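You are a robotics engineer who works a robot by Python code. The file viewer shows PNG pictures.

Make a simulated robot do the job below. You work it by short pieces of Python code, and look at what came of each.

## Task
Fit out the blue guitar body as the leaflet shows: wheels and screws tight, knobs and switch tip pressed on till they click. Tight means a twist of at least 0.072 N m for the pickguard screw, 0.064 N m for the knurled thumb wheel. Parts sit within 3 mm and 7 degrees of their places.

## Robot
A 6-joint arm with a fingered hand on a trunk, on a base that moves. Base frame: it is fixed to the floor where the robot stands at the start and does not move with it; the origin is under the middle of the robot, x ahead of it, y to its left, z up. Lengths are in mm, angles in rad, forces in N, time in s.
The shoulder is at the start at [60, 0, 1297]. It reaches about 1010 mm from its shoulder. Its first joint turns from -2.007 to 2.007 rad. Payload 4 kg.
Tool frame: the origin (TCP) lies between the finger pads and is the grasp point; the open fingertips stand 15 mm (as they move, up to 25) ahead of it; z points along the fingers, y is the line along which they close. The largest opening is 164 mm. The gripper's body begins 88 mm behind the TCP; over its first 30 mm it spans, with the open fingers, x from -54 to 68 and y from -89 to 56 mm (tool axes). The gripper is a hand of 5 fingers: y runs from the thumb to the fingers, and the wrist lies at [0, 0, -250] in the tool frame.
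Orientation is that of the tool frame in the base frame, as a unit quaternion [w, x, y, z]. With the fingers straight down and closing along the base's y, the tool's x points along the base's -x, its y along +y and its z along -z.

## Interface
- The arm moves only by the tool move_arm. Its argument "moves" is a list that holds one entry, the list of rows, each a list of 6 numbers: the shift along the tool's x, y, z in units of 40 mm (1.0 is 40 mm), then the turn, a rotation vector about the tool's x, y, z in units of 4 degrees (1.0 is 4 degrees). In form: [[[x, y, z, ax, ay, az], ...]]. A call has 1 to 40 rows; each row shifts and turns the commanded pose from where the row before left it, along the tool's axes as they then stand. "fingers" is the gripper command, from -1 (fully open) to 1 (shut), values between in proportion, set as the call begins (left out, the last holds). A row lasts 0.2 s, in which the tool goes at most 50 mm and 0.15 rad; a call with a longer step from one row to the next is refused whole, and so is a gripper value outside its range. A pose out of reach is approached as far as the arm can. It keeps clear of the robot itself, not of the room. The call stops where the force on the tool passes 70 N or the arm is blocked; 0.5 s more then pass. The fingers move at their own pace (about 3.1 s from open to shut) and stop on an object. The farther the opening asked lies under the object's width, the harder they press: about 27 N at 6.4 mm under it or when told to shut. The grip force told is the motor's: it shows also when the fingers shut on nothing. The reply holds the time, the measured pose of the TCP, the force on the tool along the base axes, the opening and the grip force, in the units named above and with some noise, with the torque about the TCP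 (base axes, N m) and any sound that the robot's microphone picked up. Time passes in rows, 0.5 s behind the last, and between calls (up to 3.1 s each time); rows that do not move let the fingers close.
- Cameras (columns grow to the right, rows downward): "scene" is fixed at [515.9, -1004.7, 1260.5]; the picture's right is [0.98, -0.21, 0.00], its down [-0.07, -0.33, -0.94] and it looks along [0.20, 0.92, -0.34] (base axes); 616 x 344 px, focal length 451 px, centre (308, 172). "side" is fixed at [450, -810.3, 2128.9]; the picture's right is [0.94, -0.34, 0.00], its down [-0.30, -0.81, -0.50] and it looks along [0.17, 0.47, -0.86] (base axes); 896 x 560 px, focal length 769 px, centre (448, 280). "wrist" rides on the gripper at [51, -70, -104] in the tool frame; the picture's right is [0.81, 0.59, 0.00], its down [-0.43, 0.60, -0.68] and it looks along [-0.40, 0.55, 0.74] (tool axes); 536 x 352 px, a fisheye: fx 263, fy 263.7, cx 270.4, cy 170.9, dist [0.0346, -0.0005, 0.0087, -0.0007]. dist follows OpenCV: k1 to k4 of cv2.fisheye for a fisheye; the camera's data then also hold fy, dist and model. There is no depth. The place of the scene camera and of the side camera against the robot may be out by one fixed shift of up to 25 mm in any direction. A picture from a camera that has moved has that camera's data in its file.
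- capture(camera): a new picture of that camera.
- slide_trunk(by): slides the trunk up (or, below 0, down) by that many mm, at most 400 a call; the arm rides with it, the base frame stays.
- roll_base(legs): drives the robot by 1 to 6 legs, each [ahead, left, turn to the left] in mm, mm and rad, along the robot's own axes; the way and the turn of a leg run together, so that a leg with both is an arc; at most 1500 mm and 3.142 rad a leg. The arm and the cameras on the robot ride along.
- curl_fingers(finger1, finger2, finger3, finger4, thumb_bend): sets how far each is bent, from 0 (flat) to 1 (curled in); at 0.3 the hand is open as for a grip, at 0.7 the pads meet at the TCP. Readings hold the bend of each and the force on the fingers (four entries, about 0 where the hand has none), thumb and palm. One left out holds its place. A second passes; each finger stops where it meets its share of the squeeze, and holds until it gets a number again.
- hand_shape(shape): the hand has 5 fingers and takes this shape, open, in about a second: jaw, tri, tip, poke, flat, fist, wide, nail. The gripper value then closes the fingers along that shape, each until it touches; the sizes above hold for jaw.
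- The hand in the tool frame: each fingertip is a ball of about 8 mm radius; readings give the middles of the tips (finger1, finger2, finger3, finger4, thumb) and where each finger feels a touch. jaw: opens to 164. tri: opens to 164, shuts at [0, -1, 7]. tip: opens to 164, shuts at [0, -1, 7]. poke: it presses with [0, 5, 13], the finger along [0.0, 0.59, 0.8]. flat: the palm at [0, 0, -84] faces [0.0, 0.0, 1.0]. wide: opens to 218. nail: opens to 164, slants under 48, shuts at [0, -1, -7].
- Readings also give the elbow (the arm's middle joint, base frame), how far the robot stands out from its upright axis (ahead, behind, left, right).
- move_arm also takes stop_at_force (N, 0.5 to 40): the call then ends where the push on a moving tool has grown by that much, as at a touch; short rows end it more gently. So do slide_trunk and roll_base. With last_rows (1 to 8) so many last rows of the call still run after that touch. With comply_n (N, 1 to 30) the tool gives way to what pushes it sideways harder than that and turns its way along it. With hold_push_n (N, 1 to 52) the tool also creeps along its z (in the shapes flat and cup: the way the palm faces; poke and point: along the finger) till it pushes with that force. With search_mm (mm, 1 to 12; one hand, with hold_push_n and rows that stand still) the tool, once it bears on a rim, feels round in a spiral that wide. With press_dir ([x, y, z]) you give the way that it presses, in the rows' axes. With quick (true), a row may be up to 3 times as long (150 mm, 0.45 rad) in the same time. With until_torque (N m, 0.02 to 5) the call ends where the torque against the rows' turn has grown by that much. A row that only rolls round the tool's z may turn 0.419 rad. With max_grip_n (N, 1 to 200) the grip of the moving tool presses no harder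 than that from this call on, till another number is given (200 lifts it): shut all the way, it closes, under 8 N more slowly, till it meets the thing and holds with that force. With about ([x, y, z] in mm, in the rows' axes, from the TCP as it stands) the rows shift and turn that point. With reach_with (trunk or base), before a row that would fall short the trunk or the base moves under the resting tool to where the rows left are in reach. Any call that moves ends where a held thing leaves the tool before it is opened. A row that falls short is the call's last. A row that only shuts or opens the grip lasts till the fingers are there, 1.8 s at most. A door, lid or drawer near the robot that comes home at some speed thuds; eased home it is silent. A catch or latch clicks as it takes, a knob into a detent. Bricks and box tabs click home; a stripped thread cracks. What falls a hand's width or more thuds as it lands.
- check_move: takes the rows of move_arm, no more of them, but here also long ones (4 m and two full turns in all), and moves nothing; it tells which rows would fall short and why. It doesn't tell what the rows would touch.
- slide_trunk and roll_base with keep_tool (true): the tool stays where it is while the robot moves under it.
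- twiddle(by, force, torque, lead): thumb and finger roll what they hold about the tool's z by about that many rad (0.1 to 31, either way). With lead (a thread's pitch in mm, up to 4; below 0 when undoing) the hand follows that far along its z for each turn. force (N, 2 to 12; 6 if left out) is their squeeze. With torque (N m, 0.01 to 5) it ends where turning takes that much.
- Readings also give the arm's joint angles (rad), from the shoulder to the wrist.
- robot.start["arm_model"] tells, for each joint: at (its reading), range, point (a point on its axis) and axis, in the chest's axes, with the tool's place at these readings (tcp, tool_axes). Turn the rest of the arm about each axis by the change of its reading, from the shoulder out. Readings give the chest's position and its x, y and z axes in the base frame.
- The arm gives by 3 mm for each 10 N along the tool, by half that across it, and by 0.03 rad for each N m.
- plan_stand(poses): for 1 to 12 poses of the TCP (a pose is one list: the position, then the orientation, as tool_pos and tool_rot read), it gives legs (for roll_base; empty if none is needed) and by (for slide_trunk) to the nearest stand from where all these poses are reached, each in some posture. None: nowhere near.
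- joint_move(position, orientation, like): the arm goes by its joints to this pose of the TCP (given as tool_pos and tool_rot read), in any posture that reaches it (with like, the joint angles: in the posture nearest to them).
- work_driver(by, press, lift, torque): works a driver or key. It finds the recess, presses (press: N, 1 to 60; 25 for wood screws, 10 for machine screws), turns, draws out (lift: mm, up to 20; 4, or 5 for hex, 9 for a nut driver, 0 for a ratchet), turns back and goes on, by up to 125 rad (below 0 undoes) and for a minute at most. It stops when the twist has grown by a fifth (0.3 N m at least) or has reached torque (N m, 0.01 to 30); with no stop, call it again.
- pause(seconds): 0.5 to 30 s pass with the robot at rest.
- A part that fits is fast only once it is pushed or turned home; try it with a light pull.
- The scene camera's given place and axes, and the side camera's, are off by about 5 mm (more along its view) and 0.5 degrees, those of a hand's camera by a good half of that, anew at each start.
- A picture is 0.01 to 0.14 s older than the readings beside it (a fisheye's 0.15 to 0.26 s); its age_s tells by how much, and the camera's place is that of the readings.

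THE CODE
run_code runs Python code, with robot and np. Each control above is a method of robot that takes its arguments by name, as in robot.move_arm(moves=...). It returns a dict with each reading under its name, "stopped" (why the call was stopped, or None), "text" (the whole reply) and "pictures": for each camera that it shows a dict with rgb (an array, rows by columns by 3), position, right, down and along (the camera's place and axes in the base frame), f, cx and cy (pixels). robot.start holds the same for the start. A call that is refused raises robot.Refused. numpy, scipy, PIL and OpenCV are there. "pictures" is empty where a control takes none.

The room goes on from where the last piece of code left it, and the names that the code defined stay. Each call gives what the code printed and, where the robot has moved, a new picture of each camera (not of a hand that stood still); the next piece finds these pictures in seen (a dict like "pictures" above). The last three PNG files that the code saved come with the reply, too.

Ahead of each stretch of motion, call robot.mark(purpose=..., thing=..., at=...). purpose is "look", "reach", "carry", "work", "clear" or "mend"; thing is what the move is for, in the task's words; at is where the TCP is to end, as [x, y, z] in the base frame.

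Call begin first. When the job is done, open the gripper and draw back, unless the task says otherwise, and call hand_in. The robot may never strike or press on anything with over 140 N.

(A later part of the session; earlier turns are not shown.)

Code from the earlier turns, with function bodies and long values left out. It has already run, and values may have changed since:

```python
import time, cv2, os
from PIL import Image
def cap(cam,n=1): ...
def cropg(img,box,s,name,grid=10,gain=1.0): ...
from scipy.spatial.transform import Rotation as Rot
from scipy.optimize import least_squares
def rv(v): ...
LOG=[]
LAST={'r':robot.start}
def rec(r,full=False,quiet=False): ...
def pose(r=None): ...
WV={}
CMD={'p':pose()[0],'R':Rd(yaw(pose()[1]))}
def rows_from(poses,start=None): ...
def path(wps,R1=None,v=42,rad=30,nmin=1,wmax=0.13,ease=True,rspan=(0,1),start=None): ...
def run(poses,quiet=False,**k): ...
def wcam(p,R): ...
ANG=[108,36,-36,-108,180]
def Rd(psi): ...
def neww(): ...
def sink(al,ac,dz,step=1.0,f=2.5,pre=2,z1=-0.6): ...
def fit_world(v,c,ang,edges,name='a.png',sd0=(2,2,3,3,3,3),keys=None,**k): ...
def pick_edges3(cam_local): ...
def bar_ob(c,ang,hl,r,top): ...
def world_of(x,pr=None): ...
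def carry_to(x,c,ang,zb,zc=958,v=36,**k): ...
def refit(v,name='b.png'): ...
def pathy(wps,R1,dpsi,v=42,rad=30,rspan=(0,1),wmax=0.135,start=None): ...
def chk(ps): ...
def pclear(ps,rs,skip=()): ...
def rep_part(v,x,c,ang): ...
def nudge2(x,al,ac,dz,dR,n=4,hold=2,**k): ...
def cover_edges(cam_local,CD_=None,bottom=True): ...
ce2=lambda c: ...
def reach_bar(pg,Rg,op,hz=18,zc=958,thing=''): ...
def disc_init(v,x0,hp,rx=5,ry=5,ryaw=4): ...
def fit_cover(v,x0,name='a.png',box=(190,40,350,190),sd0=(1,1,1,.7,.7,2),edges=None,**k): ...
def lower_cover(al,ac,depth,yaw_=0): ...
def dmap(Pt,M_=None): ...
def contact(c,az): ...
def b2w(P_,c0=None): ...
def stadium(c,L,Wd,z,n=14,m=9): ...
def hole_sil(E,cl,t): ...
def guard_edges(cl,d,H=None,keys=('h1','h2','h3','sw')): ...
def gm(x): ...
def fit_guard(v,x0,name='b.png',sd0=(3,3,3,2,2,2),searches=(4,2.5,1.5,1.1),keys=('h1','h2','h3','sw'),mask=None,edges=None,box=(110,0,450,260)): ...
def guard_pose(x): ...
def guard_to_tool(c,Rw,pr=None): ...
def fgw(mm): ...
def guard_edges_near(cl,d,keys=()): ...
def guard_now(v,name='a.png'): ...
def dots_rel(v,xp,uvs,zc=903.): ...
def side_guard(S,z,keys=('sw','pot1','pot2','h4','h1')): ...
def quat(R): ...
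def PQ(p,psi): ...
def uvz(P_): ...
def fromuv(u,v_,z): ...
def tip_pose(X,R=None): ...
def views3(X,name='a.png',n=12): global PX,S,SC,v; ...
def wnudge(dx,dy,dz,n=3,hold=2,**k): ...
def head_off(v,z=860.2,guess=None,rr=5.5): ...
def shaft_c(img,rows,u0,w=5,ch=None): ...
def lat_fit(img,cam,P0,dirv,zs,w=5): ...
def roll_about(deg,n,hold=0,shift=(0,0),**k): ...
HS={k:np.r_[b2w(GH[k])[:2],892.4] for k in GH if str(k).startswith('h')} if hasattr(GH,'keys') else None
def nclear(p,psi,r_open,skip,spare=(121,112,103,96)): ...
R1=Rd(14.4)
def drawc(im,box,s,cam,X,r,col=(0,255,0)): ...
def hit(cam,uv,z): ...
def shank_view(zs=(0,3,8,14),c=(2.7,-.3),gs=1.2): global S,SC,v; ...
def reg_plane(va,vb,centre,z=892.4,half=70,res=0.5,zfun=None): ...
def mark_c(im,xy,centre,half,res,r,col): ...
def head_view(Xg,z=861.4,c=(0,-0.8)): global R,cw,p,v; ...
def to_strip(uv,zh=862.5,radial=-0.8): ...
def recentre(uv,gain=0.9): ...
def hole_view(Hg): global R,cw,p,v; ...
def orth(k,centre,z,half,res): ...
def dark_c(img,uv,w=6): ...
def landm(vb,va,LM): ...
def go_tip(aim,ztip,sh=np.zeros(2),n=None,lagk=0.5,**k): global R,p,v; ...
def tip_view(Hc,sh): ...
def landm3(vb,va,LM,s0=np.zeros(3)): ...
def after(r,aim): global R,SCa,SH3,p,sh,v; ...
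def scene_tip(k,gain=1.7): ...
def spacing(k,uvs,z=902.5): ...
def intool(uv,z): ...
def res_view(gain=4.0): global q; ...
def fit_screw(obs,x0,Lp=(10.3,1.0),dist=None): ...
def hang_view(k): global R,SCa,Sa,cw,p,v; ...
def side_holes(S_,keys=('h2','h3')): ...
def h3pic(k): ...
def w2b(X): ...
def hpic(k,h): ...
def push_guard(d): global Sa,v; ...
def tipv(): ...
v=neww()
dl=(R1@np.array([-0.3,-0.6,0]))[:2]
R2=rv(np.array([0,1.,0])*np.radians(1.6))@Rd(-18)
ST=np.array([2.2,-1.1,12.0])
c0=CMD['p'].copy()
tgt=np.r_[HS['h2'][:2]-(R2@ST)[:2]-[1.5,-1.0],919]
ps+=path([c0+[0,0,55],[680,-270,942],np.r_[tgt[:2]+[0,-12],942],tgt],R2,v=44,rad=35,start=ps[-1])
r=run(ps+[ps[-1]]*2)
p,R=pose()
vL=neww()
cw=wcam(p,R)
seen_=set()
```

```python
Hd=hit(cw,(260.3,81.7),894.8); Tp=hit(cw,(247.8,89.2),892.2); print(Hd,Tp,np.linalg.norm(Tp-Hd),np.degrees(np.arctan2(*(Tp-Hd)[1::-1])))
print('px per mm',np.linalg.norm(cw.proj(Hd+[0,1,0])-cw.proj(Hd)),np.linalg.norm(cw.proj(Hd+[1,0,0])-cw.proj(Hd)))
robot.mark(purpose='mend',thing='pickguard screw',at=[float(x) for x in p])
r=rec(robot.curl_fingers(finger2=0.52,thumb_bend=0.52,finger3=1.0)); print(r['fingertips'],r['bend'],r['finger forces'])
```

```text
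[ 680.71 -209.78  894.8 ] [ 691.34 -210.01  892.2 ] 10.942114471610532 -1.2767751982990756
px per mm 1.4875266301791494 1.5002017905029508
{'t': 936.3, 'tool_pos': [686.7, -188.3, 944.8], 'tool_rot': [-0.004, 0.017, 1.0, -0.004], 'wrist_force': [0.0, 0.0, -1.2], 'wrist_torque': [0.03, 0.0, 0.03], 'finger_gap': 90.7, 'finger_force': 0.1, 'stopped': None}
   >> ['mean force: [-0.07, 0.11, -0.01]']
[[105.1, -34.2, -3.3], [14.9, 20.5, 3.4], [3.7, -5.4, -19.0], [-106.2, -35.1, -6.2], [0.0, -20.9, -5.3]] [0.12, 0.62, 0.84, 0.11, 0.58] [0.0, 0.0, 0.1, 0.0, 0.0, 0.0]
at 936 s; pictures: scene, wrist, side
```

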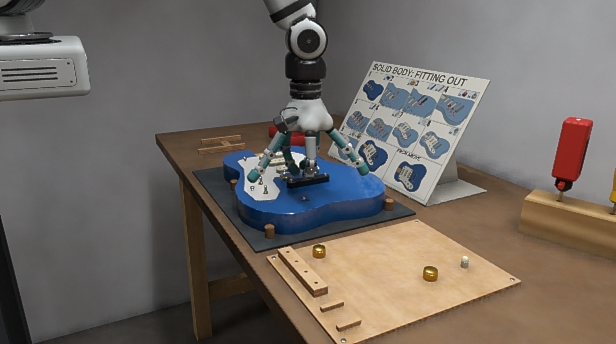

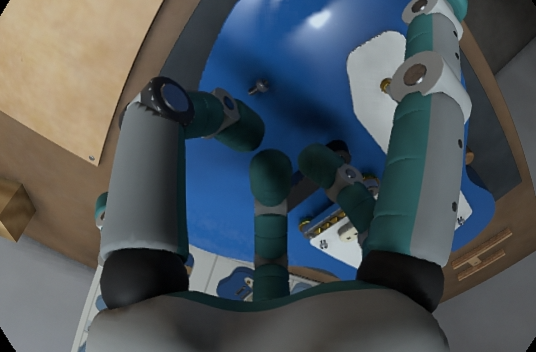

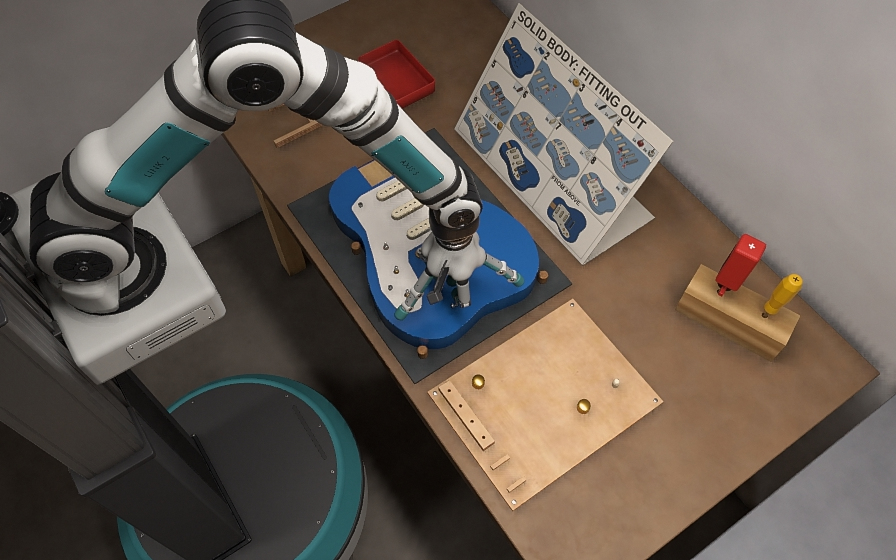

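```python
q=cap('wrist',4); print({k:q['r'].get(k) for k in ('t','fingertips','bend','finger forces','tool_pos')})
Image.fromarray(q['rgb']).resize((1072,704),Image.BICUBIC).save('a.png')
for l in LOG:
    if l.get('shape')=='fingers': print(l['t'],l['bend'],l['fingertips'],l['finger forces'])
```

```text
, -9.7], [9.9, 14.5, -8.1], [-10.7, 13.7, -8.1], [-109.7, -36.2, -8.3], [0.4, -18.0, -8.6]] [0.1, 2.3, 2.6, 0.0, 4.3, 0.0]
312.8 [0.04, 0.71, 0.71, 0.03, 0.59] [[111.2, -35.8, -9.7], [9.9, 14.5, -8.1], [-10.7, 13.7, -8.1], [-109.7, -36.2, -8.3], [0.4, -18.0, -8.6]] [0.0, 2.2, 2.5, 0.1, 4.3, 0.1]
315.2 [0.04, 0.72, 0.71, 0.03, 0.59] [[111.2, -35.8, -9.7], [9.9, 14.5, -8.1], [-10.7, 13.7, -8.1], [-109.7, -36.2, -8.3], [0.4, -18.0, -8.6]] [0.0, 2.8, 2.7, 0.1, 4.9, 0.0]
316.1 [0.04, 0.72, 0.71, 0.03, 0.59] [[111.2, -35.8, -9.7], [9.9, 14.5, -8.1], [-10.7, 13.7, -8.1], [-109.7, -36.2, -8.3], [0.4, -18.0, -8.6]] [0.1, 2.6, 2.8, 0.0, 5.3, 0.0]
328.6 [0.1, 0.72, 0.72, 0.11, 0.59] [[107.8, -35.0, -6.4], [9.8, 13.9, -7.9], [-9.6, 13.6, -7.5], [-107.6, -34.4, -5.8], [-0.1, -17.9, -8.6]] [0.1, 3.0, 3.0, 0.0, 5.9, 0.0]
329.8 [0.0, 0.72, 0.72, 0.07, 0.59] [[110.8, -35.6, -9.4], [9.8, 13.9, -7.9], [-9.6, 13.6, -7.5], [-110.7, -36.0, -9.7], [-0.1, -17.9, -8.6]] [0.1, 3.0, 3.0, 0.0, 6.0, 0.1]
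335.9 [0.0, 0.72, 0.72, 0.07, 0.59] [[110.8, -35.6, -9.4], [9.8, 13.9, -7.9], [-9.6, 13.6, -7.5], [-110.7, -36.0, -9.7], [-0.1, -17.9, -8.6]] [0.1, 3.0, 3.0, 0.0, 5.9, 0.0]
337.3 [0.0, 0.72, 0.72, 0.07, 0.59] [[110.8, -35.6, -9.4], [9.8, 13.9, -7.9], [-9.6, 13.6, -7.5], [-110.7, -36.0, -9.7], [-0.1, -17.9, -8.6]] [0.0, 3.0, 3.1, 0.1, 5.8, 0.0]
338.3 [0.0, 0.72, 0.72, 0.07, 0.59] [[110.8, -35.6, -9.4], [9.8, 13.9, -7.9], [-9.6, 13.6, -7.5], [-110.7, -36.0, -9.7], [-0.1, -17.9, -8.6]] [0.1, 2.9, 2.9, 0.1, 5.9, 0.0]
340.0 [0.0, 0.72, 0.72, 0.07, 0.59] [[110.8, -35.6, -9.4], [9.2, 14.1, -7.7], [-9.6, 13.6, -7.5], [-110.7, -36.0, -9.7], [-0.1, -17.9, -8.6]] [0.0, 3.3, 3.3, 0.0, 6.2, 0.0]
341.0 [0.0, 0.72, 0.72, 0.07, 0.59] [[110.8, -35.6, -9.4], [9.4, 14.6, -8.1], [-9.6, 13.6, -7.5], [-110.7, -36.0, -9.7], [-0.1, -17.9, -8.6]] [0.0, 2.9, 3.4, 0.0, 6.3, 0.0]
342.4 [0.0, 0.72, 0.72, 0.07, 0.59] [[110.8, -35.6, -9.4], [9.4, 14.2, -8.2], [-9.6, 13.6, -7.5], [-110.7, -36.0, -9.7], [0.2, -17.2, -9.0]] [0.1, 3.1, 3.4, 0.0, 6.4, 0.0]
381.9 [0.14, 0.67, 0.67, 0.15, 0.67] [[104.3, -33.9, -2.8], [7.6, 12.1, 7.9], [-8.3, 13.2, 6.3], [-101.4, -33.1, -1.0], [0.5, -13.5, 7.4]] [0.1, 3.8, 3.0, 0.1, 7.0, 0.1]
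385.7 [0.07, 0.67, 0.67, 0.06, 0.67] [[111.0, -35.5, -10.1], [7.6, 12.1, 7.9], [-8.3, 13.2, 6.3], [-110.6, -36.0, -10.5], [0.5, -13.5, 7.4]] [0.0, 3.7, 3.2, 0.0, 6.9, 0.0]
386.6 [0.07, 0.67, 0.67, 0.06, 0.67] [[111.0, -35.5, -10.1], [7.6, 12.1, 7.9], [-8.3, 13.2, 6.3], [-110.6, -36.0, -10.5], [0.5, -13.5, 7.4]] [0.0, 3.7, 3.2, 0.0, 6.8, 0.1]
388.5 [0.07, 0.67, 0.67, 0.06, 0.67] [[111.0, -35.5, -10.1], [8.1, 13.0, 6.7], [-8.0, 13.7, 4.5], [-110.6, -36.0, -10.5], [0.5, -13.5, 7.4]] [0.0, 3.5, 3.7, 0.1, 6.9, 0.1]
390.0 [0.07, 0.67, 0.67, 0.06, 0.67] [[111.0, -35.5, -10.1], [8.1, 13.0, 6.7], [-8.0, 13.7, 4.5], [-110.6, -36.0, -10.5], [0.5, -13.5, 7.4]] [0.0, 3.6, 3.5, 0.0, 6.9, 0.0]
400.0 [0.14, 0.67, 0.67, 0.14, 0.66] [[102.8, -32.9, -2.1], [7.9, 11.6, 5.5], [-7.9, 12.3, 6.5], [-102.7, -33.2, -1.7], [0.3, -13.8, 5.8]] [0.0, 3.3, 2.9, 0.1, 6.2, 0.0]
405.7 [0.04, 0.67, 0.67, 0.01, 0.66] [[111.0, -36.1, -7.1], [7.9, 11.6, 5.5], [-7.9, 12.3, 6.5], [-111.0, -36.3, -9.3], [0.3, -13.8, 5.8]] [0.0, 3.4, 3.0, 0.1, 6.2, 0.1]
407.1 [0.04, 0.67, 0.67, 0.01, 0.66] [[111.0, -36.1, -7.1], [7.9, 11.6, 5.5], [-7.9, 12.3, 6.5], [-111.0, -36.3, -9.3], [0.3, -13.8, 5.8]] [0.0, 3.4, 3.0, 0.1, 6.3, 0.0]
408.1 [0.04, 0.67, 0.67, 0.01, 0.66] [[111.0, -36.1, -7.1], [7.9, 11.6, 5.5], [-7.9, 12.3, 6.5], [-111.0, -36.3, -9.3], [0.3, -13.8, 5.8]] [0.1, 3.5, 3.1, 0.1, 6.3, 0.1]
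409.2 [0.04, 0.67, 0.67, 0.01, 0.66] [[111.0, -36.1, -7.1], [7.9, 11.6, 5.5], [-7.9, 12.3, 6.5], [-111.0, -36.3, -9.3], [0.3, -13.8, 5.8]] [0.0, 3.7, 3.3, 0.1, 6.6, 0.0]
411.0 [0.04, 0.68, 0.67, 0.01, 0.66] [[111.0, -36.1, -7.1], [7.2, 12.0, 6.1], [-7.9, 12.3, 6.5], [-111.0, -36.3, -9.3], [-0.1, -14.0, 5.7]] [0.0, 3.9, 2.8, 0.0, 7.2, 0.1]
412.2 [0.04, 0.68, 0.67, 0.01, 0.66] [[111.0, -36.1, -7.1], [7.2, 12.0, 6.1], [-7.9, 12.3, 6.5], [-111.0, -36.3, -9.3], [-0.1, -14.0, 5.7]] [0.0, 4.1, 2.9, 0.1, 6.6, 0.1]
413.4 [0.04, 0.68, 0.67, 0.01, 0.66] [[111.0, -36.1, -7.1], [8.1, 12.1, 5.9], [-7.9, 12.3, 6.5], [-111.0, -36.3, -9.3], [-0.1, -14.0, 5.7]] [0.1, 4.0, 3.0, 0.0, 6.3, 0.1]
425.6 [0.14, 0.67, 0.67, 0.12, 0.67] [[102.9, -34.3, -2.4], [7.2, 11.4, 7.2], [-8.5, 12.2, 6.2], [-106.1, -34.4, -3.8], [-0.2, -14.0, 7.4]] [0.0, 3.9, 3.0, 0.0, 6.7, 0.0]
431.3 [0.07, 0.67, 0.67, 0.1, 0.67] [[109.1, -36.1, -6.4], [7.2, 11.4, 7.2], [-8.5, 12.2, 6.2], [-106.6, -34.3, -6.0], [-0.2, -14.0, 7.4]] [0.0, 3.7, 3.2, 0.1, 6.3, 0.0]
432.6 [0.07, 0.67, 0.67, 0.1, 0.67] [[109.1, -36.1, -6.4], [7.2, 11.4, 7.2], [-8.5, 12.2, 6.2], [-106.6, -34.3, -6.0], [-0.2, -14.0, 7.4]] [0.0, 3.7, 3.3, 0.0, 6.2, 0.0]
434.6 [0.06, 0.67, 0.67, 0.1, 0.67] [[109.4, -36.6, -8.2], [7.2, 11.4, 7.2], [-8.5, 12.2, 6.2], [-106.6, -34.3, -6.0], [-0.2, -14.0, 7.4]] [0.0, 3.6, 3.3, 0.0, 6.5, 0.0]
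435.4 [0.05, 0.67, 0.67, 0.1, 0.67] [[109.4, -36.6, -8.2], [7.2, 11.4, 7.2], [-8.5, 12.2, 6.2], [-106.6, -34.3, -6.0], [-0.2, -14.0, 7.4]] [0.1, 3.7, 3.3, 0.0, 6.3, 0.1]
445.6 [0.16, 0.66, 0.66, 0.15, 0.65] [[101.4, -32.3, -1.0], [9.6, 14.0, 5.4], [-10.1, 13.1, 6.9], [-103.3, -33.4, -1.8], [0.4, -19.2, 7.1]] [0.0, 3.3, 3.3, 0.0, 6.5, 0.1]
449.8 [0.06, 0.66, 0.66, 0.03, 0.65] [[111.2, -35.9, -10.0], [9.6, 14.0, 5.4], [-10.1, 13.1, 6.9], [-110.8, -36.4, -11.1], [0.4, -19.2, 7.1]] [0.0, 3.3, 3.2, 0.1, 6.5, 0.0]
453.0 [0.06, 0.66, 0.66, 0.03, 0.65] [[111.2, -35.9, -10.0], [9.0, 12.8, 6.1], [-9.1, 12.3, 7.0], [-110.8, -36.4, -11.1], [0.4, -19.2, 7.1]] [0.0, 3.3, 3.1, 0.0, 6.8, 0.0]
453.8 [0.06, 0.66, 0.66, 0.03, 0.65] [[111.2, -35.9, -10.0], [9.0, 12.8, 6.1], [-9.1, 12.3, 7.0], [-110.8, -36.4, -11.1], [0.4, -19.2, 7.1]] [0.0, 3.2, 3.0, 0.0, 6.9, 0.1]
465.1 [0.18, 0.65, 0.65, 0.2, 0.65] [[98.6, -31.8, 1.5], [10.3, 13.8, 6.3], [-10.2, 13.5, 7.3], [-97.2, -32.1, 1.4], [0.1, -17.7, 7.0]] [0.0, 3.1, 3.1, 0.0, 6.1, 0.0]
470.3 [0.13, 0.65, 0.65, 0.07, 0.65] [[102.6, -33.3, -2.5], [10.3, 13.8, 6.3], [-10.2, 13.5, 7.3], [-110.4, -36.3, -10.6], [0.1, -17.7, 7.0]] [0.0, 3.1, 3.0, 0.0, 5.9, 0.1]
473.3 [0.13, 0.65, 0.65, 0.07, 0.65] [[102.6, -33.3, -2.5], [10.3, 13.8, 6.3], [-10.2, 13.5, 7.3], [-110.4, -36.3, -10.6], [0.1, -17.7, 7.0]] [0.0, 3.0, 3.0, 0.0, 5.9, 0.0]
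485.5 [0.17, 0.66, 0.66, 0.18, 0.66] [[100.1, -32.9, -0.9], [9.3, 14.1, 6.9], [-10.3, 14.2, 5.9], [-98.1, -31.7, 0.2], [0.6, -18.2, 7.0]] [0.1, 3.3, 2.9, 0.0, 6.1, 0.1]
490.7 [0.01, 0.66, 0.66, 0.1, 0.66] [[112.2, -35.3, -11.4], [9.3, 14.1, 6.9], [-10.3, 14.2, 5.9], [-109.5, -34.8, -9.5], [0.6, -18.2, 7.0]] [0.0, 3.2, 2.9, 0.0, 6.1, 0.1]
493.7 [0.01, 0.66, 0.66, 0.1, 0.66] [[112.2, -35.3, -11.4], [9.3, 14.1, 6.9], [-10.3, 14.2, 5.9], [-109.5, -34.8, -9.5], [0.6, -18.2, 7.0]] [0.0, 3.2, 2.9, 0.0, 6.0, 0.0]
507.5 [0.2, 0.22, 0.23, 0.26, 0.18] [[97.4, -32.6, -0.7], [60.2, 80.1, 0.7], [-56.9, 80.6, 0.8], [-90.9, -30.3, 2.1], [-0.4, -96.2, 3.5]] [0.0, 4.7, 3.9, 3.4, 6.4, 0.0]
509.2 [0.18, 0.22, 0.24, 0.26, 0.14] [[99.7, -33.8, -2.3], [60.2, 80.1, 0.7], [-56.9, 80.5, 1.8], [-90.7, -31.4, 2.7], [-0.4, -96.2, 3.5]] [0.1, 5.3, 4.1, 3.4, 6.6, 0.1]
514.3 [0.1, 0.22, 0.24, 0.26, 0.13] [[108.4, -36.6, -8.2], [60.2, 80.1, 0.7], [-56.9, 80.5, 1.8], [-90.7, -31.4, 2.7], [0.4, -94.9, 3.3]] [0.1, 5.1, 3.9, 3.1, 6.1, 0.0]
516.5 [0.1, 0.22, 0.24, 0.26, 0.13] [[108.4, -36.6, -8.2], [60.2, 80.1, 0.7], [-56.9, 80.5, 1.8], [-90.7, -31.4, 2.7], [0.4, -94.9, 3.3]] [0.1, 5.1, 3.9, 3.2, 6.1, 0.0]
518.7 [0.1, 0.22, 0.23, 0.26, 0.13] [[108.4, -36.6, -8.2], [60.2, 80.1, 0.7], [-56.9, 80.5, 1.8], [-90.7, -31.4, 2.7], [0.4, -94.9, 3.3]] [0.0, 5.1, 4.2, 3.4, 6.1, 0.0]
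520.3 [0.1, 0.22, 0.24, 0.26, 0.13] [[108.4, -36.6, -8.2], [60.2, 80.1, 0.7], [-56.9, 80.5, 1.8], [-90.1, -30.0, 3.7], [0.4, -94.9, 3.3]] [0.0, 5.0, 4.6, 4.0, 6.2, 0.0]
936.3 [0.12, 0.62, 0.84, 0.11, 0.58] [[105.1, -34.2, -3.3], [14.9, 20.5, 3.4], [3.7, -5.4, -19.0], [-106.2, -35.1, -6.2], [0.0, -20.9, -5.3]] [0.0, 0.0, 0.1, 0.0, 0.0, 0.0]
at 936 s; pictures: a.png
```

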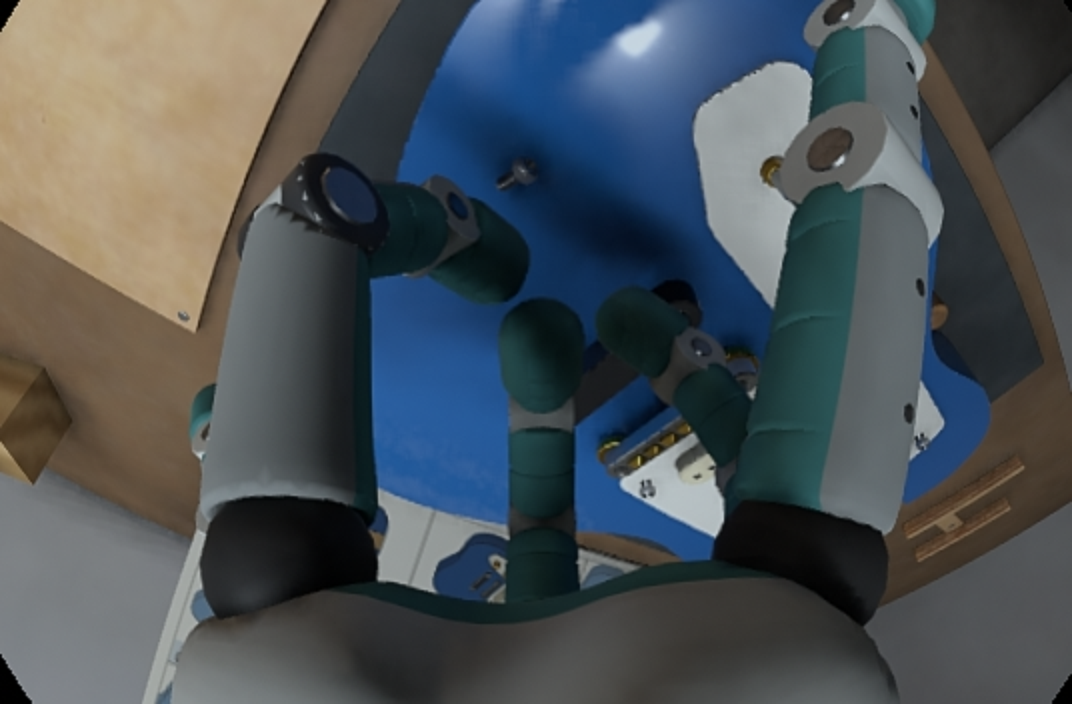

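```python
print({k:q['r'].get(k) for k in ('t','fingertips','bend','finger forces','tool_pos')})
prev=None; n=0
for l in LOG:
    if 'bend' in l and l['t']<312:
        if l.get('shape')=='fingers' and (prev is None or np.abs(np.array(l['bend'])-prev).max()>0.035):
            print(l['t'],l['bend'],[(round(float(np.hypot(t[0],t[1]))),round(t[2])) for t in l['fingertips']],l['finger forces'])
        prev=np.array(l['bend'])
print([k for k in robot.start.keys()])
```

```text
{'t': None, 'fingertips': None, 'bend': None, 'finger forces': None, 'tool_pos': None}
71.3 [0.16, 0.64, 0.65, 0.14, 0.69] [(107, -3), (18, 8), (17, 8), (111, -5), (17, 9)] [0.1, 1.2, 1.1, 0.1, 6.4, 0.1]
74.3 [0.03, 0.64, 0.65, 0.08, 0.69] [(117, -10), (18, 10), (18, 8), (116, -10), (17, 9)] [0.1, 3.2, 1.5, 0.0, 3.4, 0.0]
80.2 [0.0, 0.65, 0.65, 0.0, 0.68] [(118, -11), (18, 8), (18, 8), (120, -12), (16, 9)] [0.0, 0.6, 1.0, 0.1, 2.8, 0.1]
88.7 [0.0, 0.65, 0.65, 0.09, 0.68] [(124, -16), (18, 7), (17, 7), (113, -6), (17, 10)] [0.1, 1.4, 1.5, 0.0, 4.8, 0.0]
116.4 [0.0, 0.65, 0.66, 0.02, 0.67] [(120, -14), (17, 7), (17, 7), (115, -8), (15, 7)] [0.0, 0.7, 0.3, 0.2, 0.6, 0.0]
121.8 [0.13, 0.66, 0.67, 0.1, 0.65] [(111, -5), (17, 7), (15, 6), (114, -7), (16, 6)] [0.0, 2.2, 2.2, 0.1, 6.1, 0.0]
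123.6 [0.09, 0.66, 0.67, 0.07, 0.66] [(115, -8), (17, 6), (15, 6), (116, -9), (16, 6)] [0.1, 0.0, 0.0, 0.1, 0.1, 0.0]
125.0 [0.0, 0.66, 0.67, 0.0, 0.66] [(118, -11), (17, 6), (15, 6), (118, -11), (16, 6)] [0.1, 0.0, 0.0, 0.1, 0.0, 0.1]
154.8 [0.0, 0.65, 0.64, 0.01, 0.68] [(118, -10), (19, 8), (19, 8), (117, -10), (16, 9)] [0.0, 0.3, 1.0, 0.0, 2.8, 0.0]
164.3 [0.0, 0.65, 0.64, 0.0, 0.68] [(118, -10), (17, 6), (19, 8), (120, -13), (16, 8)] [0.1, 0.9, 1.0, 0.1, 2.7, 0.0]
172.7 [0.0, 0.65, 0.65, 0.1, 0.68] [(118, -10), (17, 8), (19, 8), (114, -8), (17, 8)] [0.1, 1.4, 1.0, 0.0, 3.8, 0.0]
176.1 [0.0, 0.64, 0.64, 0.01, 0.7] [(118, -10), (18, 9), (19, 9), (118, -11), (14, 8)] [0.0, 2.1, 2.6, 0.0, 8.4, 0.0]
181.3 [0.0, 0.65, 0.65, 0.0, 0.68] [(118, -10), (17, 8), (18, 9), (123, -15), (16, 8)] [0.1, 1.1, 1.2, 0.1, 3.7, 0.0]
212.1 [0.03, 0.61, 0.61, 0.18, 0.63] [(115, -8), (26, 7), (26, 6), (105, -1), (23, 7)] [0.0, 0.1, 0.1, 0.0, 0.1, 0.0]
214.2 [0.02, 0.61, 0.61, 0.27, 0.63] [(116, -8), (26, 7), (26, 6), (93, 6), (23, 7)] [0.0, 0.0, 0.0, 0.0, 0.0, 0.0]
215.5 [0.0, 0.61, 0.61, 0.32, 0.63] [(116, -8), (26, 7), (26, 6), (85, 7), (23, 7)] [0.0, 0.0, 0.0, 0.0, 0.0, 0.0]
216.6 [0.0, 0.61, 0.61, 0.41, 0.63] [(123, -16), (26, 7), (26, 6), (68, 8), (23, 7)] [0.0, 0.0, 0.0, 0.0, 0.0, 0.0]
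222.7 [0.0, 0.62, 0.62, 0.42, 0.7] [(125, -16), (22, 10), (23, 9), (65, 6), (12, 9)] [0.1, 5.6, 3.2, 0.0, 7.5, 0.0]
227.9 [0.0, 0.58, 0.58, 0.31, 0.73] [(125, -16), (28, 14), (28, 14), (89, 2), (4, 4)] [0.0, 5.4, 5.4, 0.0, 10.4, 0.1]
234.4 [0.0, 0.59, 0.59, 0.2, 0.7] [(125, -16), (27, 13), (27, 13), (101, -3), (12, 8)] [0.1, 2.2, 2.5, 0.0, 0.0, 0.0]
235.7 [0.0, 0.55, 0.57, 0.1, 0.61] [(125, -16), (35, 12), (32, 11), (113, -9), (23, 5)] [0.0, 0.1, 0.0, 0.0, 3.2, 0.0]
236.6 [0.0, 0.55, 0.56, 0.04, 0.64] [(124, -16), (36, 9), (34, 9), (116, -10), (22, 7)] [0.0, 0.0, 0.0, 0.1, 0.0, 0.0]
292.0 [0.11, 0.73, 0.74, 0.04, 0.62] [(113, -6), (12, -8), (11, -9), (116, -10), (12, -8)] [0.0, 0.8, 0.1, 0.1, 0.5, 0.0]
304.5 [0.14, 0.71, 0.71, 0.15, 0.59] [(109, -2), (18, -8), (17, -8), (107, -1), (18, -9)] [0.0, 2.3, 2.9, 0.1, 4.6, 0.0]
306.8 [0.04, 0.71, 0.71, 0.1, 0.59] [(117, -10), (18, -8), (17, -8), (112, -5), (18, -9)] [0.1, 2.4, 2.8, 0.1, 4.7, 0.0]
310.9 [0.04, 0.71, 0.71, 0.03, 0.59] [(117, -10), (18, -8), (17, -8), (116, -8), (18, -9)] [0.0, 2.3, 2.6, 0.1, 4.1, 0.0]
['stopped', 'text', 't', 'tool_pos', 'tool_rot', 'wrist_force', 'wrist_torque', 'finger_gap', 'finger_force', 'shape', 'bend', 'finger forces', 'fingertips', 'joint angles', 'elbow', 'trunk travel left (down, up)', 'robot x, y, heading', 'stands out', 'chest position', 'chest axes', 'pictures', 'arm_model']
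at 936 s; pictures: none, as the robot has not moved
```

```python
def ft(r): print(r['t'],r['bend'],[(round(float(np.hypot(t[0],t[1])),1),round(t[2],1)) for t in r['fingertips']],r['fingertips'],r['finger forces'])
r=rec(robot.hand_shape(shape='fist'),quiet=True); ft(r)
```

```text
937.9 [0.73, 0.78, 0.82, 0.88, 0.99] [(6.5, 1.9), (5.5, -5.5), (14.8, -13.4), (20.7, -26.5), (21.8, -35.3)] [[6.0, 2.6, 1.9], [-4.2, -3.5, -5.5], [-1.3, -14.7, -13.4], [17.1, -11.6, -26.5], [0.1, 21.8, -35.3]] [0.0, 0.0, 0.0, 0.0, 0.0, 0.1]
at 938 s; pictures: scene, wrist, side
```

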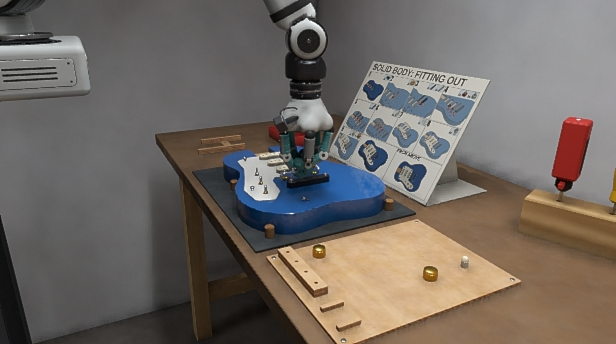

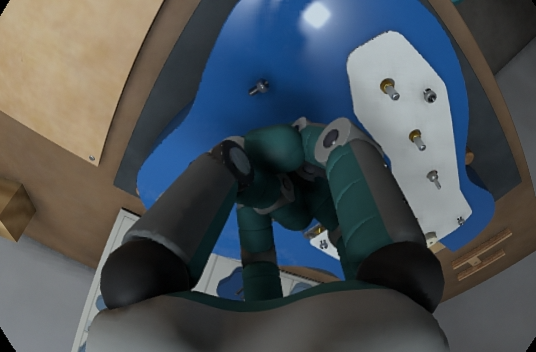

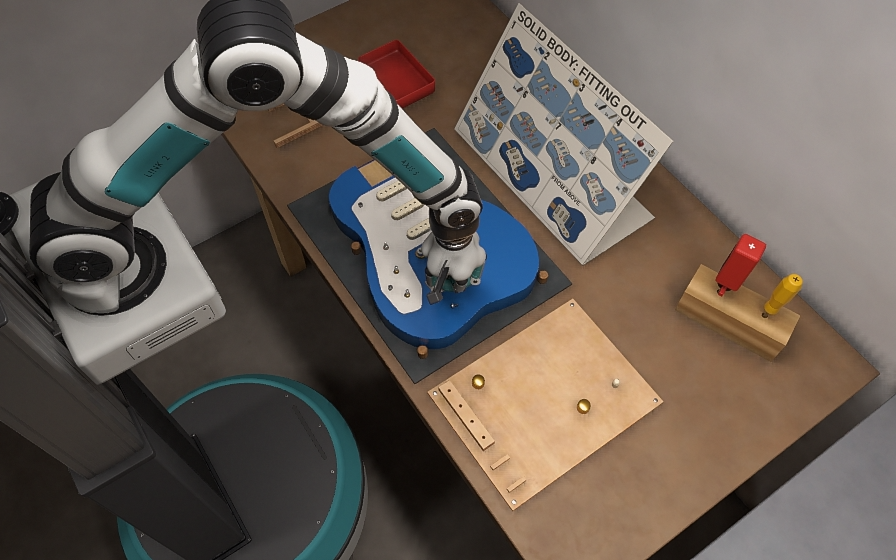

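```python
r=rec(robot.curl_fingers(finger1=0.62,finger2=0.88,finger3=0.62),quiet=True); ft(r)
```

```text
939.2 [0.69, 0.74, 0.81, 0.89, 0.99] [(13.0, 3.2), (4.0, 0.0), (8.8, -9.9), (18.7, -26.9), (22.8, -37.3)] [[12.5, -3.6, 3.2], [0.3, 4.0, 0.0], [0.8, -8.8, -9.9], [16.5, -8.9, -26.9], [-0.5, 22.8, -37.3]] [0.0, 0.0, 0.1, 0.0, 0.0, 0.0]
at 939 s; pictures: scene, wrist, side
```

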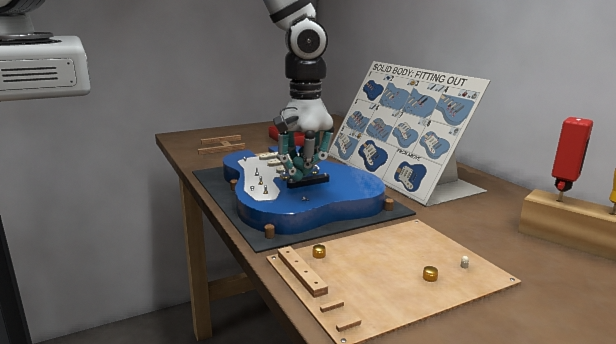

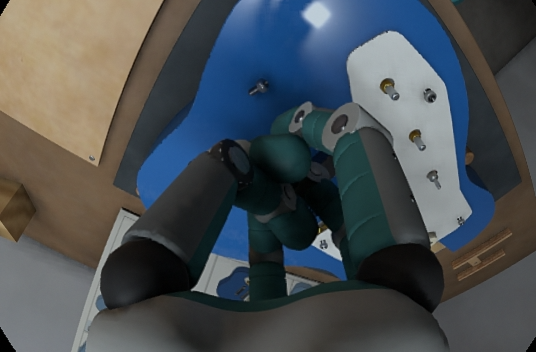

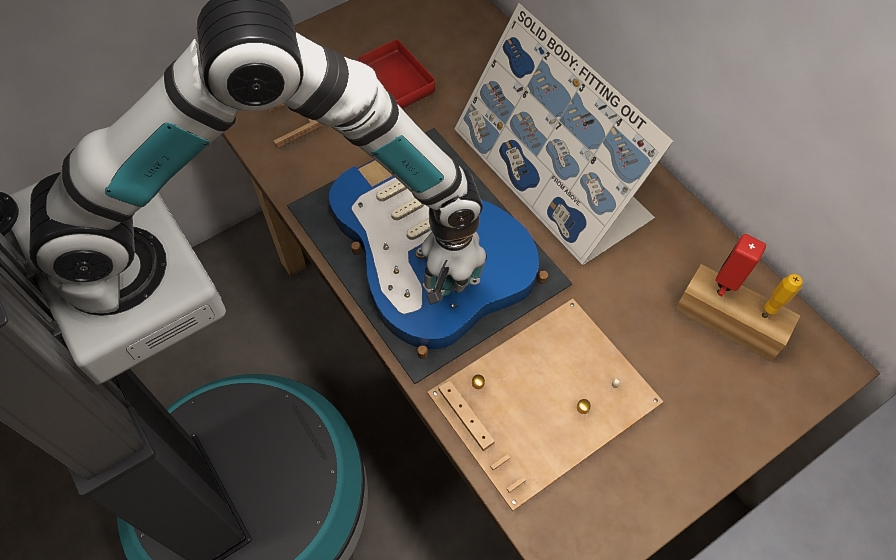

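```python
r=rec(robot.curl_fingers(finger1=0.6,finger2=0.62,finger3=0.6),quiet=True); ft(r)
def lean(psi,az_low,al):
    dl=np.array([np.cos(np.radians(az_low)),np.sin(np.radians(az_low)),0]); return rv(np.cross([0,0,1.],dl)*np.radians(al))@Rd(psi)
PC=np.array([2.3,3.2,7.])
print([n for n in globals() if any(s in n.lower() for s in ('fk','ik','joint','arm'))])
print(robot.start['arm_model'])
```

```text
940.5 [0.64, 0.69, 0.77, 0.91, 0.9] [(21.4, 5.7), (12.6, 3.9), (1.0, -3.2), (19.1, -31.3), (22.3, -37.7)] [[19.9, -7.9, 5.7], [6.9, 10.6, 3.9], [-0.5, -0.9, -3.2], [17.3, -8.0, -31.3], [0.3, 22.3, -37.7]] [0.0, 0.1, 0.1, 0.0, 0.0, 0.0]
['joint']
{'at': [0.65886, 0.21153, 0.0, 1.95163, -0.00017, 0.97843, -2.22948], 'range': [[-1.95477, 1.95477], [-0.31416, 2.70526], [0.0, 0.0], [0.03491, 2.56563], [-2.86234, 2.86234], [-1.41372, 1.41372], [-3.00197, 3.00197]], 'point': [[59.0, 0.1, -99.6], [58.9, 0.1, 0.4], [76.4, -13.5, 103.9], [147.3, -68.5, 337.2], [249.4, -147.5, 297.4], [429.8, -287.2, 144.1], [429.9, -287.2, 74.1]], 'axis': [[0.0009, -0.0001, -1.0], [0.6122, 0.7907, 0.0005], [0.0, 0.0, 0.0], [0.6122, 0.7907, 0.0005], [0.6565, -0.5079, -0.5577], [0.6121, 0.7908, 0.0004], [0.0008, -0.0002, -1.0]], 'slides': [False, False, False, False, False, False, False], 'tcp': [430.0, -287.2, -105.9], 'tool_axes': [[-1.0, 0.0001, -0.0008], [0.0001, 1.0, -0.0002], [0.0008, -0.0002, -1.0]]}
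at 941 s; pictures: scene, wrist, side
```

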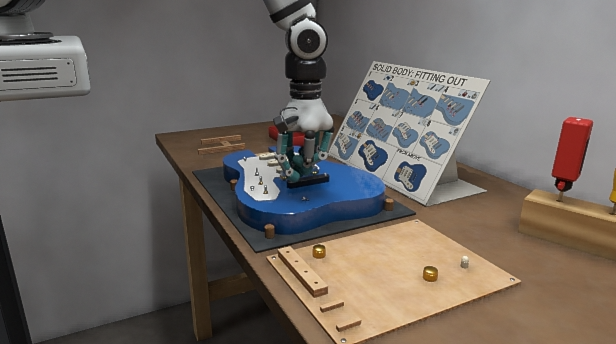

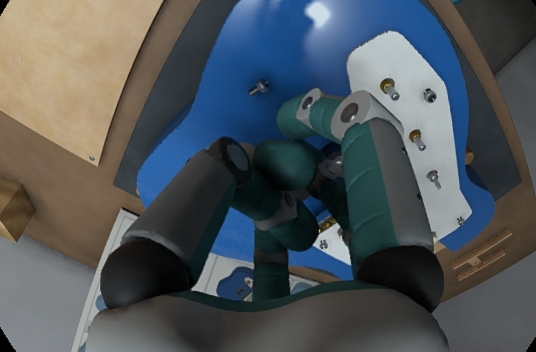

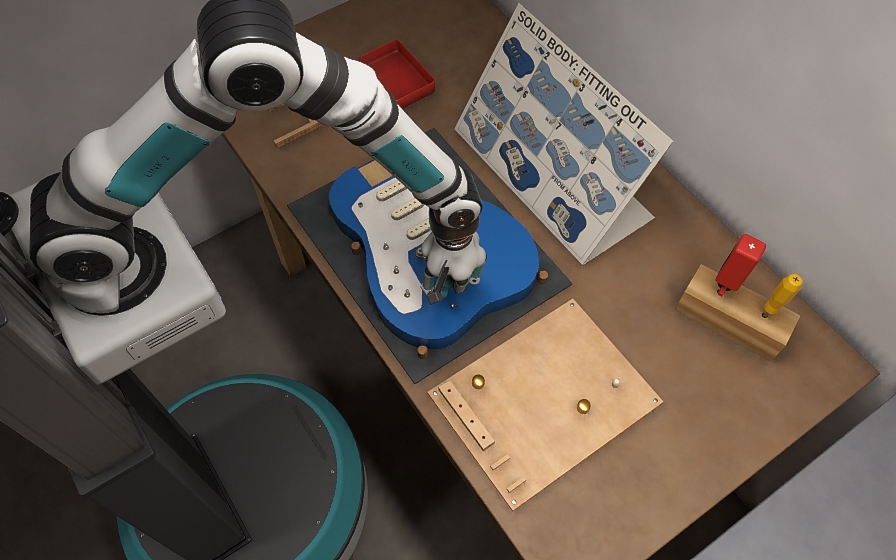

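```python
AM=robot.start['arm_model']; AP=np.array(AM['point']); AA=np.array(AM['axis']); A0=np.array(AM['at']); ARG=np.array(AM['range'])
def chest(r=None):
    r=r or LAST['r']; return np.array(r['chest position']),np.array(r['chest axes']).T
def fk(qq,ch=None):
    cp,cR=ch or chest(); Rr=np.eye(3); t=np.zeros(3); pts=[]
    for i in range(7):
        if np.linalg.norm(AA[i])<.5: continue
        Ri=rv(AA[i]/np.linalg.norm(AA[i])*(qq[i]-A0[i])); pts.append(cp+cR@(Rr@AP[i]+t))
        t=t+Rr@(AP[i]-Ri@AP[i]); Rr=Rr@Ri
    return cp+cR@(Rr@np.array(AM['tcp'])+t),cR@Rr@np.array(AM['tool_axes']).T,pts
def ik(pp,RR,q0,ch=None):
    idx=[0,1,3,4,5,6]
    def f(x):
        qq=np.zeros(7); qq[idx]=x; a,b,_=fk(qq,ch); return np.r_[a-pp,200*Rot.from_matrix(b@RR.T).as_rotvec(),0.02*(x-q0[idx])]
    s=least_squares(f,q0[idx]); qq=np.zeros(7); qq[idx]=s.x; return qq,np.linalg.norm(s.fun[:6])
qn=np.array(LAST['r']['joint angles']); a,b,_=fk(qn); print(a,pose()[0],np.degrees(Rot.from_matrix(b@pose()[1].T).as_rotvec()))
def track(ps,q0,ch=None,show_=True):
    o=[]
    for pp,RR in ps:
        q0,e=ik(np.array(pp),RR,q0,ch); o.append(q0)
        if show_: print(np.round(pp),np.round(q0,2),'%.1f'%e)
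    return o
Rp=lean(52.7,178.7,35); pp=np.array([680.7,-209.8,898.1])-Rp@PC
ps=path([pp+[0,0,30],pp],Rp,v=30); o=track(ps,qn)
for az in (-70,-45,-20,0,20):
    Rq=lean(az-306+360,az,38); pq=np.r_[HS['h2'][:2],903]-Rq@PC
    ps2=path([pp+[0,0,45],pq+[0,0,40],pq],Rq,v=30,start=(pp,Rp)); o2=np.array(track(ps2,o[-1],show_=False)); print(az,np.round(o2[-1],2),'min|q5|',np.abs(o2[:,5]).min().round(2),'max step',np.abs(np.diff(o2,axis=0)).max(0).round(2))
```

```text
[ 686.12 -190.39  944.76] [ 686.7 -188.1  944.8] [ 0.02 -0.08 -0.06]
[ 687. -192.  944.] [ 0.35  0.73  0.    1.92 -0.02  0.47 -1.64] 0.0
[ 686. -195.  943.] [ 0.35  0.71  0.    1.97 -0.07  0.39 -1.67] 0.0
[ 684. -200.  940.] [ 0.35  0.7   0.    2.03 -0.16  0.28 -1.7 ] 0.0
[ 682. -204.  937.] [ 0.35  0.69  0.    2.09 -0.32  0.17 -1.65] 0.0
[ 681. -208.  933.] [ 0.36  0.69  0.    2.14 -0.95  0.06 -1.13] 0.0
[ 680. -209.  928.] [ 0.37  0.7   0.    2.18 -2.72  0.1   0.52] 0.0
[ 680. -210.  922.] [ 0.38  0.72  0.    2.22 -3.05  0.22  0.74] 0.0
[ 680. -210.  916.] [ 0.4   0.74  0.    2.24 -3.18  0.34  0.74] 0.0
[ 680. -210.  911.] [ 0.42  0.78  0.    2.26 -3.27  0.46  0.7 ] 0.0
[ 680. -210.  907.] [ 0.44  0.8   0.    2.27 -3.32  0.53  0.66] 0.0
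[ 680. -210.  906.] [ 0.44  0.81  0.    2.28 -3.33  0.55  0.65] 0.0
-70 [ 0.1   1.09  0.    1.49 -5.43  0.92  4.48] min|q5| 0.09 max step [0.06 0.08 0.   0.07 1.44 0.16 1.58]
-45 [ 0.05  1.22  0.    1.19 -5.7   1.2   4.4 ] min|q5| 0.05 max step [0.07 0.1  0.   0.12 1.29 0.18 1.41]
-20 [-0.02  1.37  0.    0.88 -2.78 -1.47  1.09] min|q5| 0.03 max step [0.07 0.14 0.   0.19 1.2  0.19 1.11]
0 [-0.09  1.49  0.    0.64 -2.94 -1.64  0.91] min|q5| 0.02 max step [0.08 0.16 0.   0.25 0.46 0.19 0.39]
20 [-0.17  1.58  0.    0.47 -3.1  -1.75  0.68] min|q5| 0.02 max step [0.08 0.18 0.   0.28 0.47 0.2  0.52]
at 941 s; pictures: none, as the robot has not moved
```

```python
Rp=lean(52.7,178.7,35); pp=np.array([680.7,-209.8,898.1])-Rp@PC
qh,e=ik(pp+[0,0,35],Rp,np.array([0.42,0.72,0,2.24,-0.19,-0.55,-2.49])); print(qh,e)
qn=np.array(LAST['r']['joint angles']); qn,_=ik(CMD['p'],CMD['R'],qn)
def jpath(qa,qb,n):
    k=np.arange(n)+.5; sp=np.minimum(1,np.minimum(k/2.0,(n-k)/2.5)); f=np.cumsum(sp)/sp.sum()
    return [fk(qa+(qb-qa)*fi)[:2] for fi in f]
ps=jpath(qn,qh,13); print(np.round([a for a,b in ps])); print(np.abs(np.array(rows_from(ps))).max(0)); chk(ps)
```

```text
[ 0.44  0.7   0.    2.32 -0.21 -0.49 -2.47] 3.4539937967088115e-07
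[[ 688. -192.  943.]
 [ 689. -196.  938.]
 [ 689. -202.  933.]
 [ 690. -206.  930.]
 [ 690. -210.  927.]
 [ 690. -213.  926.]
 [ 689. -214.  925.]
 [ 688. -215.  926.]
 [ 687. -215.  929.]
 [ 685. -214.  932.]
 [ 682. -212.  937.]
 [ 681. -210.  940.]
 [ 680. -210.  941.]]
[0.03 0.13 0.13 0.5  0.79 1.26]
every row is in reach
fingertips at the last pose, as now bent (base frame): [[677.0, -229.0, 933.0], [672.0, -208.0, 930.0], [678.0, -209.0, 944.0], [659.0, -227.0, 964.0], [643.0, -195.0, 961.0]]
at 941 s; pictures: scene, wrist, side
```

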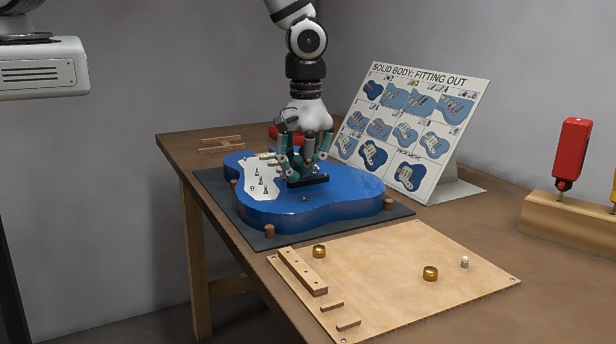

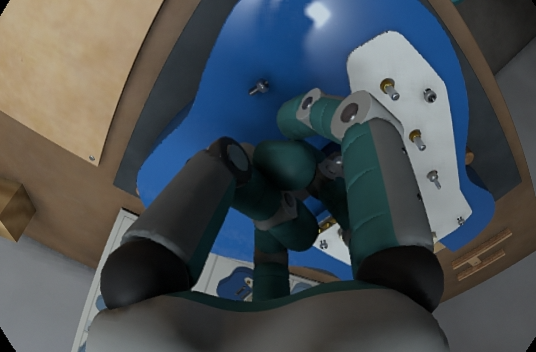

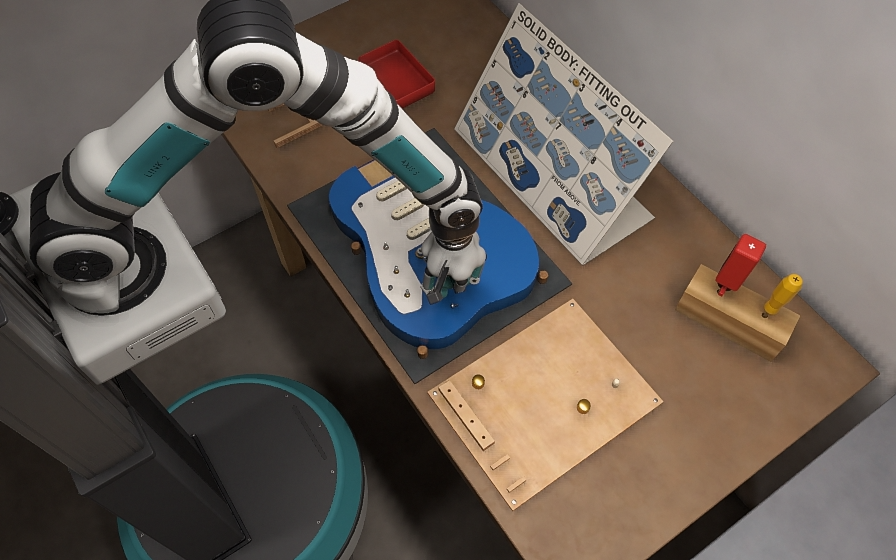

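```python
robot.mark(purpose='mend',thing='pickguard screw',at=[float(x) for x in pp])
r=run(ps+[ps[-1]],max_grip_n=9); ft(r); print(r['joint angles'])
```

```text
{'t': 943.5, 'tool_pos': [680.0, -209.1, 940.6], 'tool_rot': [0.263, -0.423, 0.856, -0.14], 'wrist_force': [-0.9, -0.4, -0.3], 'wrist_torque': [0.03, -0.03, -0.05], 'finger_gap': 45.8, 'finger_force': 0.1, 'stopped': None}
   >> ["joints allow a turn about the tool's z of: [5.411, -0.524]"]
   err [ 0.09  0.7  -0.49] [-0.18  0.34 -0.16] tips [[26.5, -9.6, 6.0], [14.2, 19.7, 6.2], [-16.1, 21.7, 7.3], [17.4, -8.0, -32.4], [0.3, 22.3, -37.7]] ff [0.0, 0.0, 0.1, 0.0, 0.0, 0.0]
943.5 [0.6, 0.62, 0.6, 0.91, 0.87] [(28.2, 6.0), (24.3, 6.2), (27.0, 7.3), (19.2, -32.4), (22.3, -37.7)] [[26.5, -9.6, 6.0], [14.2, 19.7, 6.2], [-16.1, 21.7, 7.3], [17.4, -8.0, -32.4], [0.3, 22.3, -37.7]] [0.0, 0.0, 0.1, 0.0, 0.0, 0.0]
[0.438, 0.695, 0.0, 2.323, -0.204, -0.483, -2.473]
at 944 s; pictures: scene, wrist, side
```

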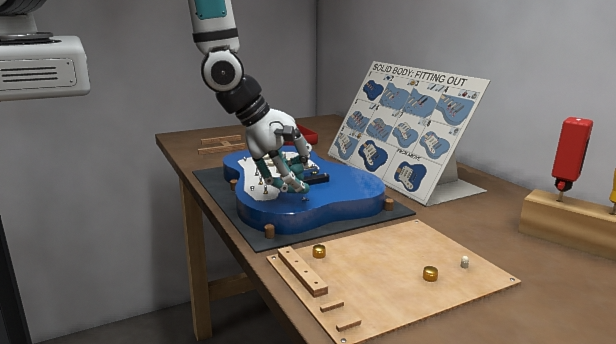

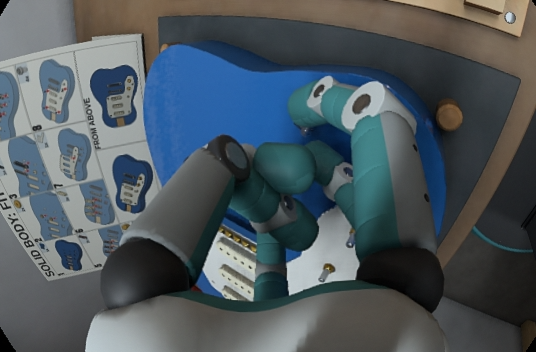

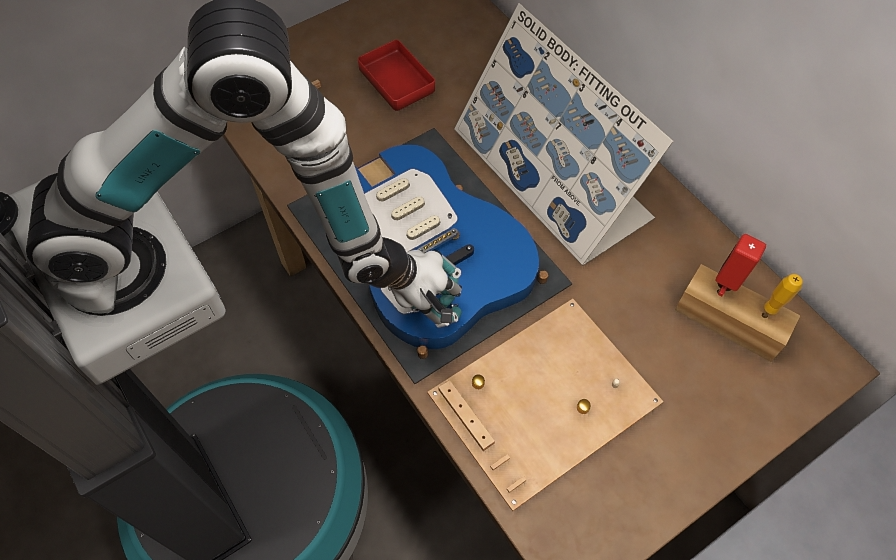

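```python
r=rec(robot.curl_fingers(finger1=0.635,finger3=0.635,finger2=0.83,finger4=0.88),quiet=True); ft(r)
r=rec(robot.pause(seconds=1.0),quiet=True); ft(r)
p,R=pose(); v=neww(); cw=wcam(p,R); SC=cap('scene',24)
im=np.clip(cv2.resize(WV[v]['f32'][70:230,200:380]*1.5,None,fx=5,fy=5,interpolation=cv2.INTER_CUBIC),0,255).astype(np.uint8)
for X in (p+R@PC,Hd,Tp):
    k=(cw.proj(X)-[200,70]+.5)*5; cv2.circle(im,tuple(k.astype(int)),3,(255,0,0),-1)
Image.fromarray(im).save('a.png'); cropg(SC['f32'],(240,110,340,215),8,'b.png',gain=1.3)
```

```text
944.8 [0.63, 0.73, 0.63, 0.74, 0.86] [(22.4, 6.7), (8.3, -2.7), (22.6, 7.0), (21.4, -4.5), (7.9, -17.9)] [[21.3, -7.0, 6.7], [4.7, 6.8, -2.7], [-12.8, 18.6, 7.0], [4.1, -21.0, -4.5], [-0.2, 7.9, -17.9]] [0.0, 0.1, 0.0, 0.0, 0.0, 0.1]
945.8 [0.63, 0.73, 0.63, 0.72, 0.89] [(22.4, 6.7), (7.0, -1.4), (22.6, 7.0), (23.2, -0.7), (4.1, -14.7)] [[21.3, -7.0, 6.7], [6.2, 3.3, -1.4], [-12.8, 18.6, 7.0], [-0.2, -23.2, -0.7], [-0.3, 4.1, -14.7]] [0.0, 0.1, 0.1, 0.0, 0.0, 0.1]
at 946 s; pictures: scene, wrist, side, a.png, b.png
```

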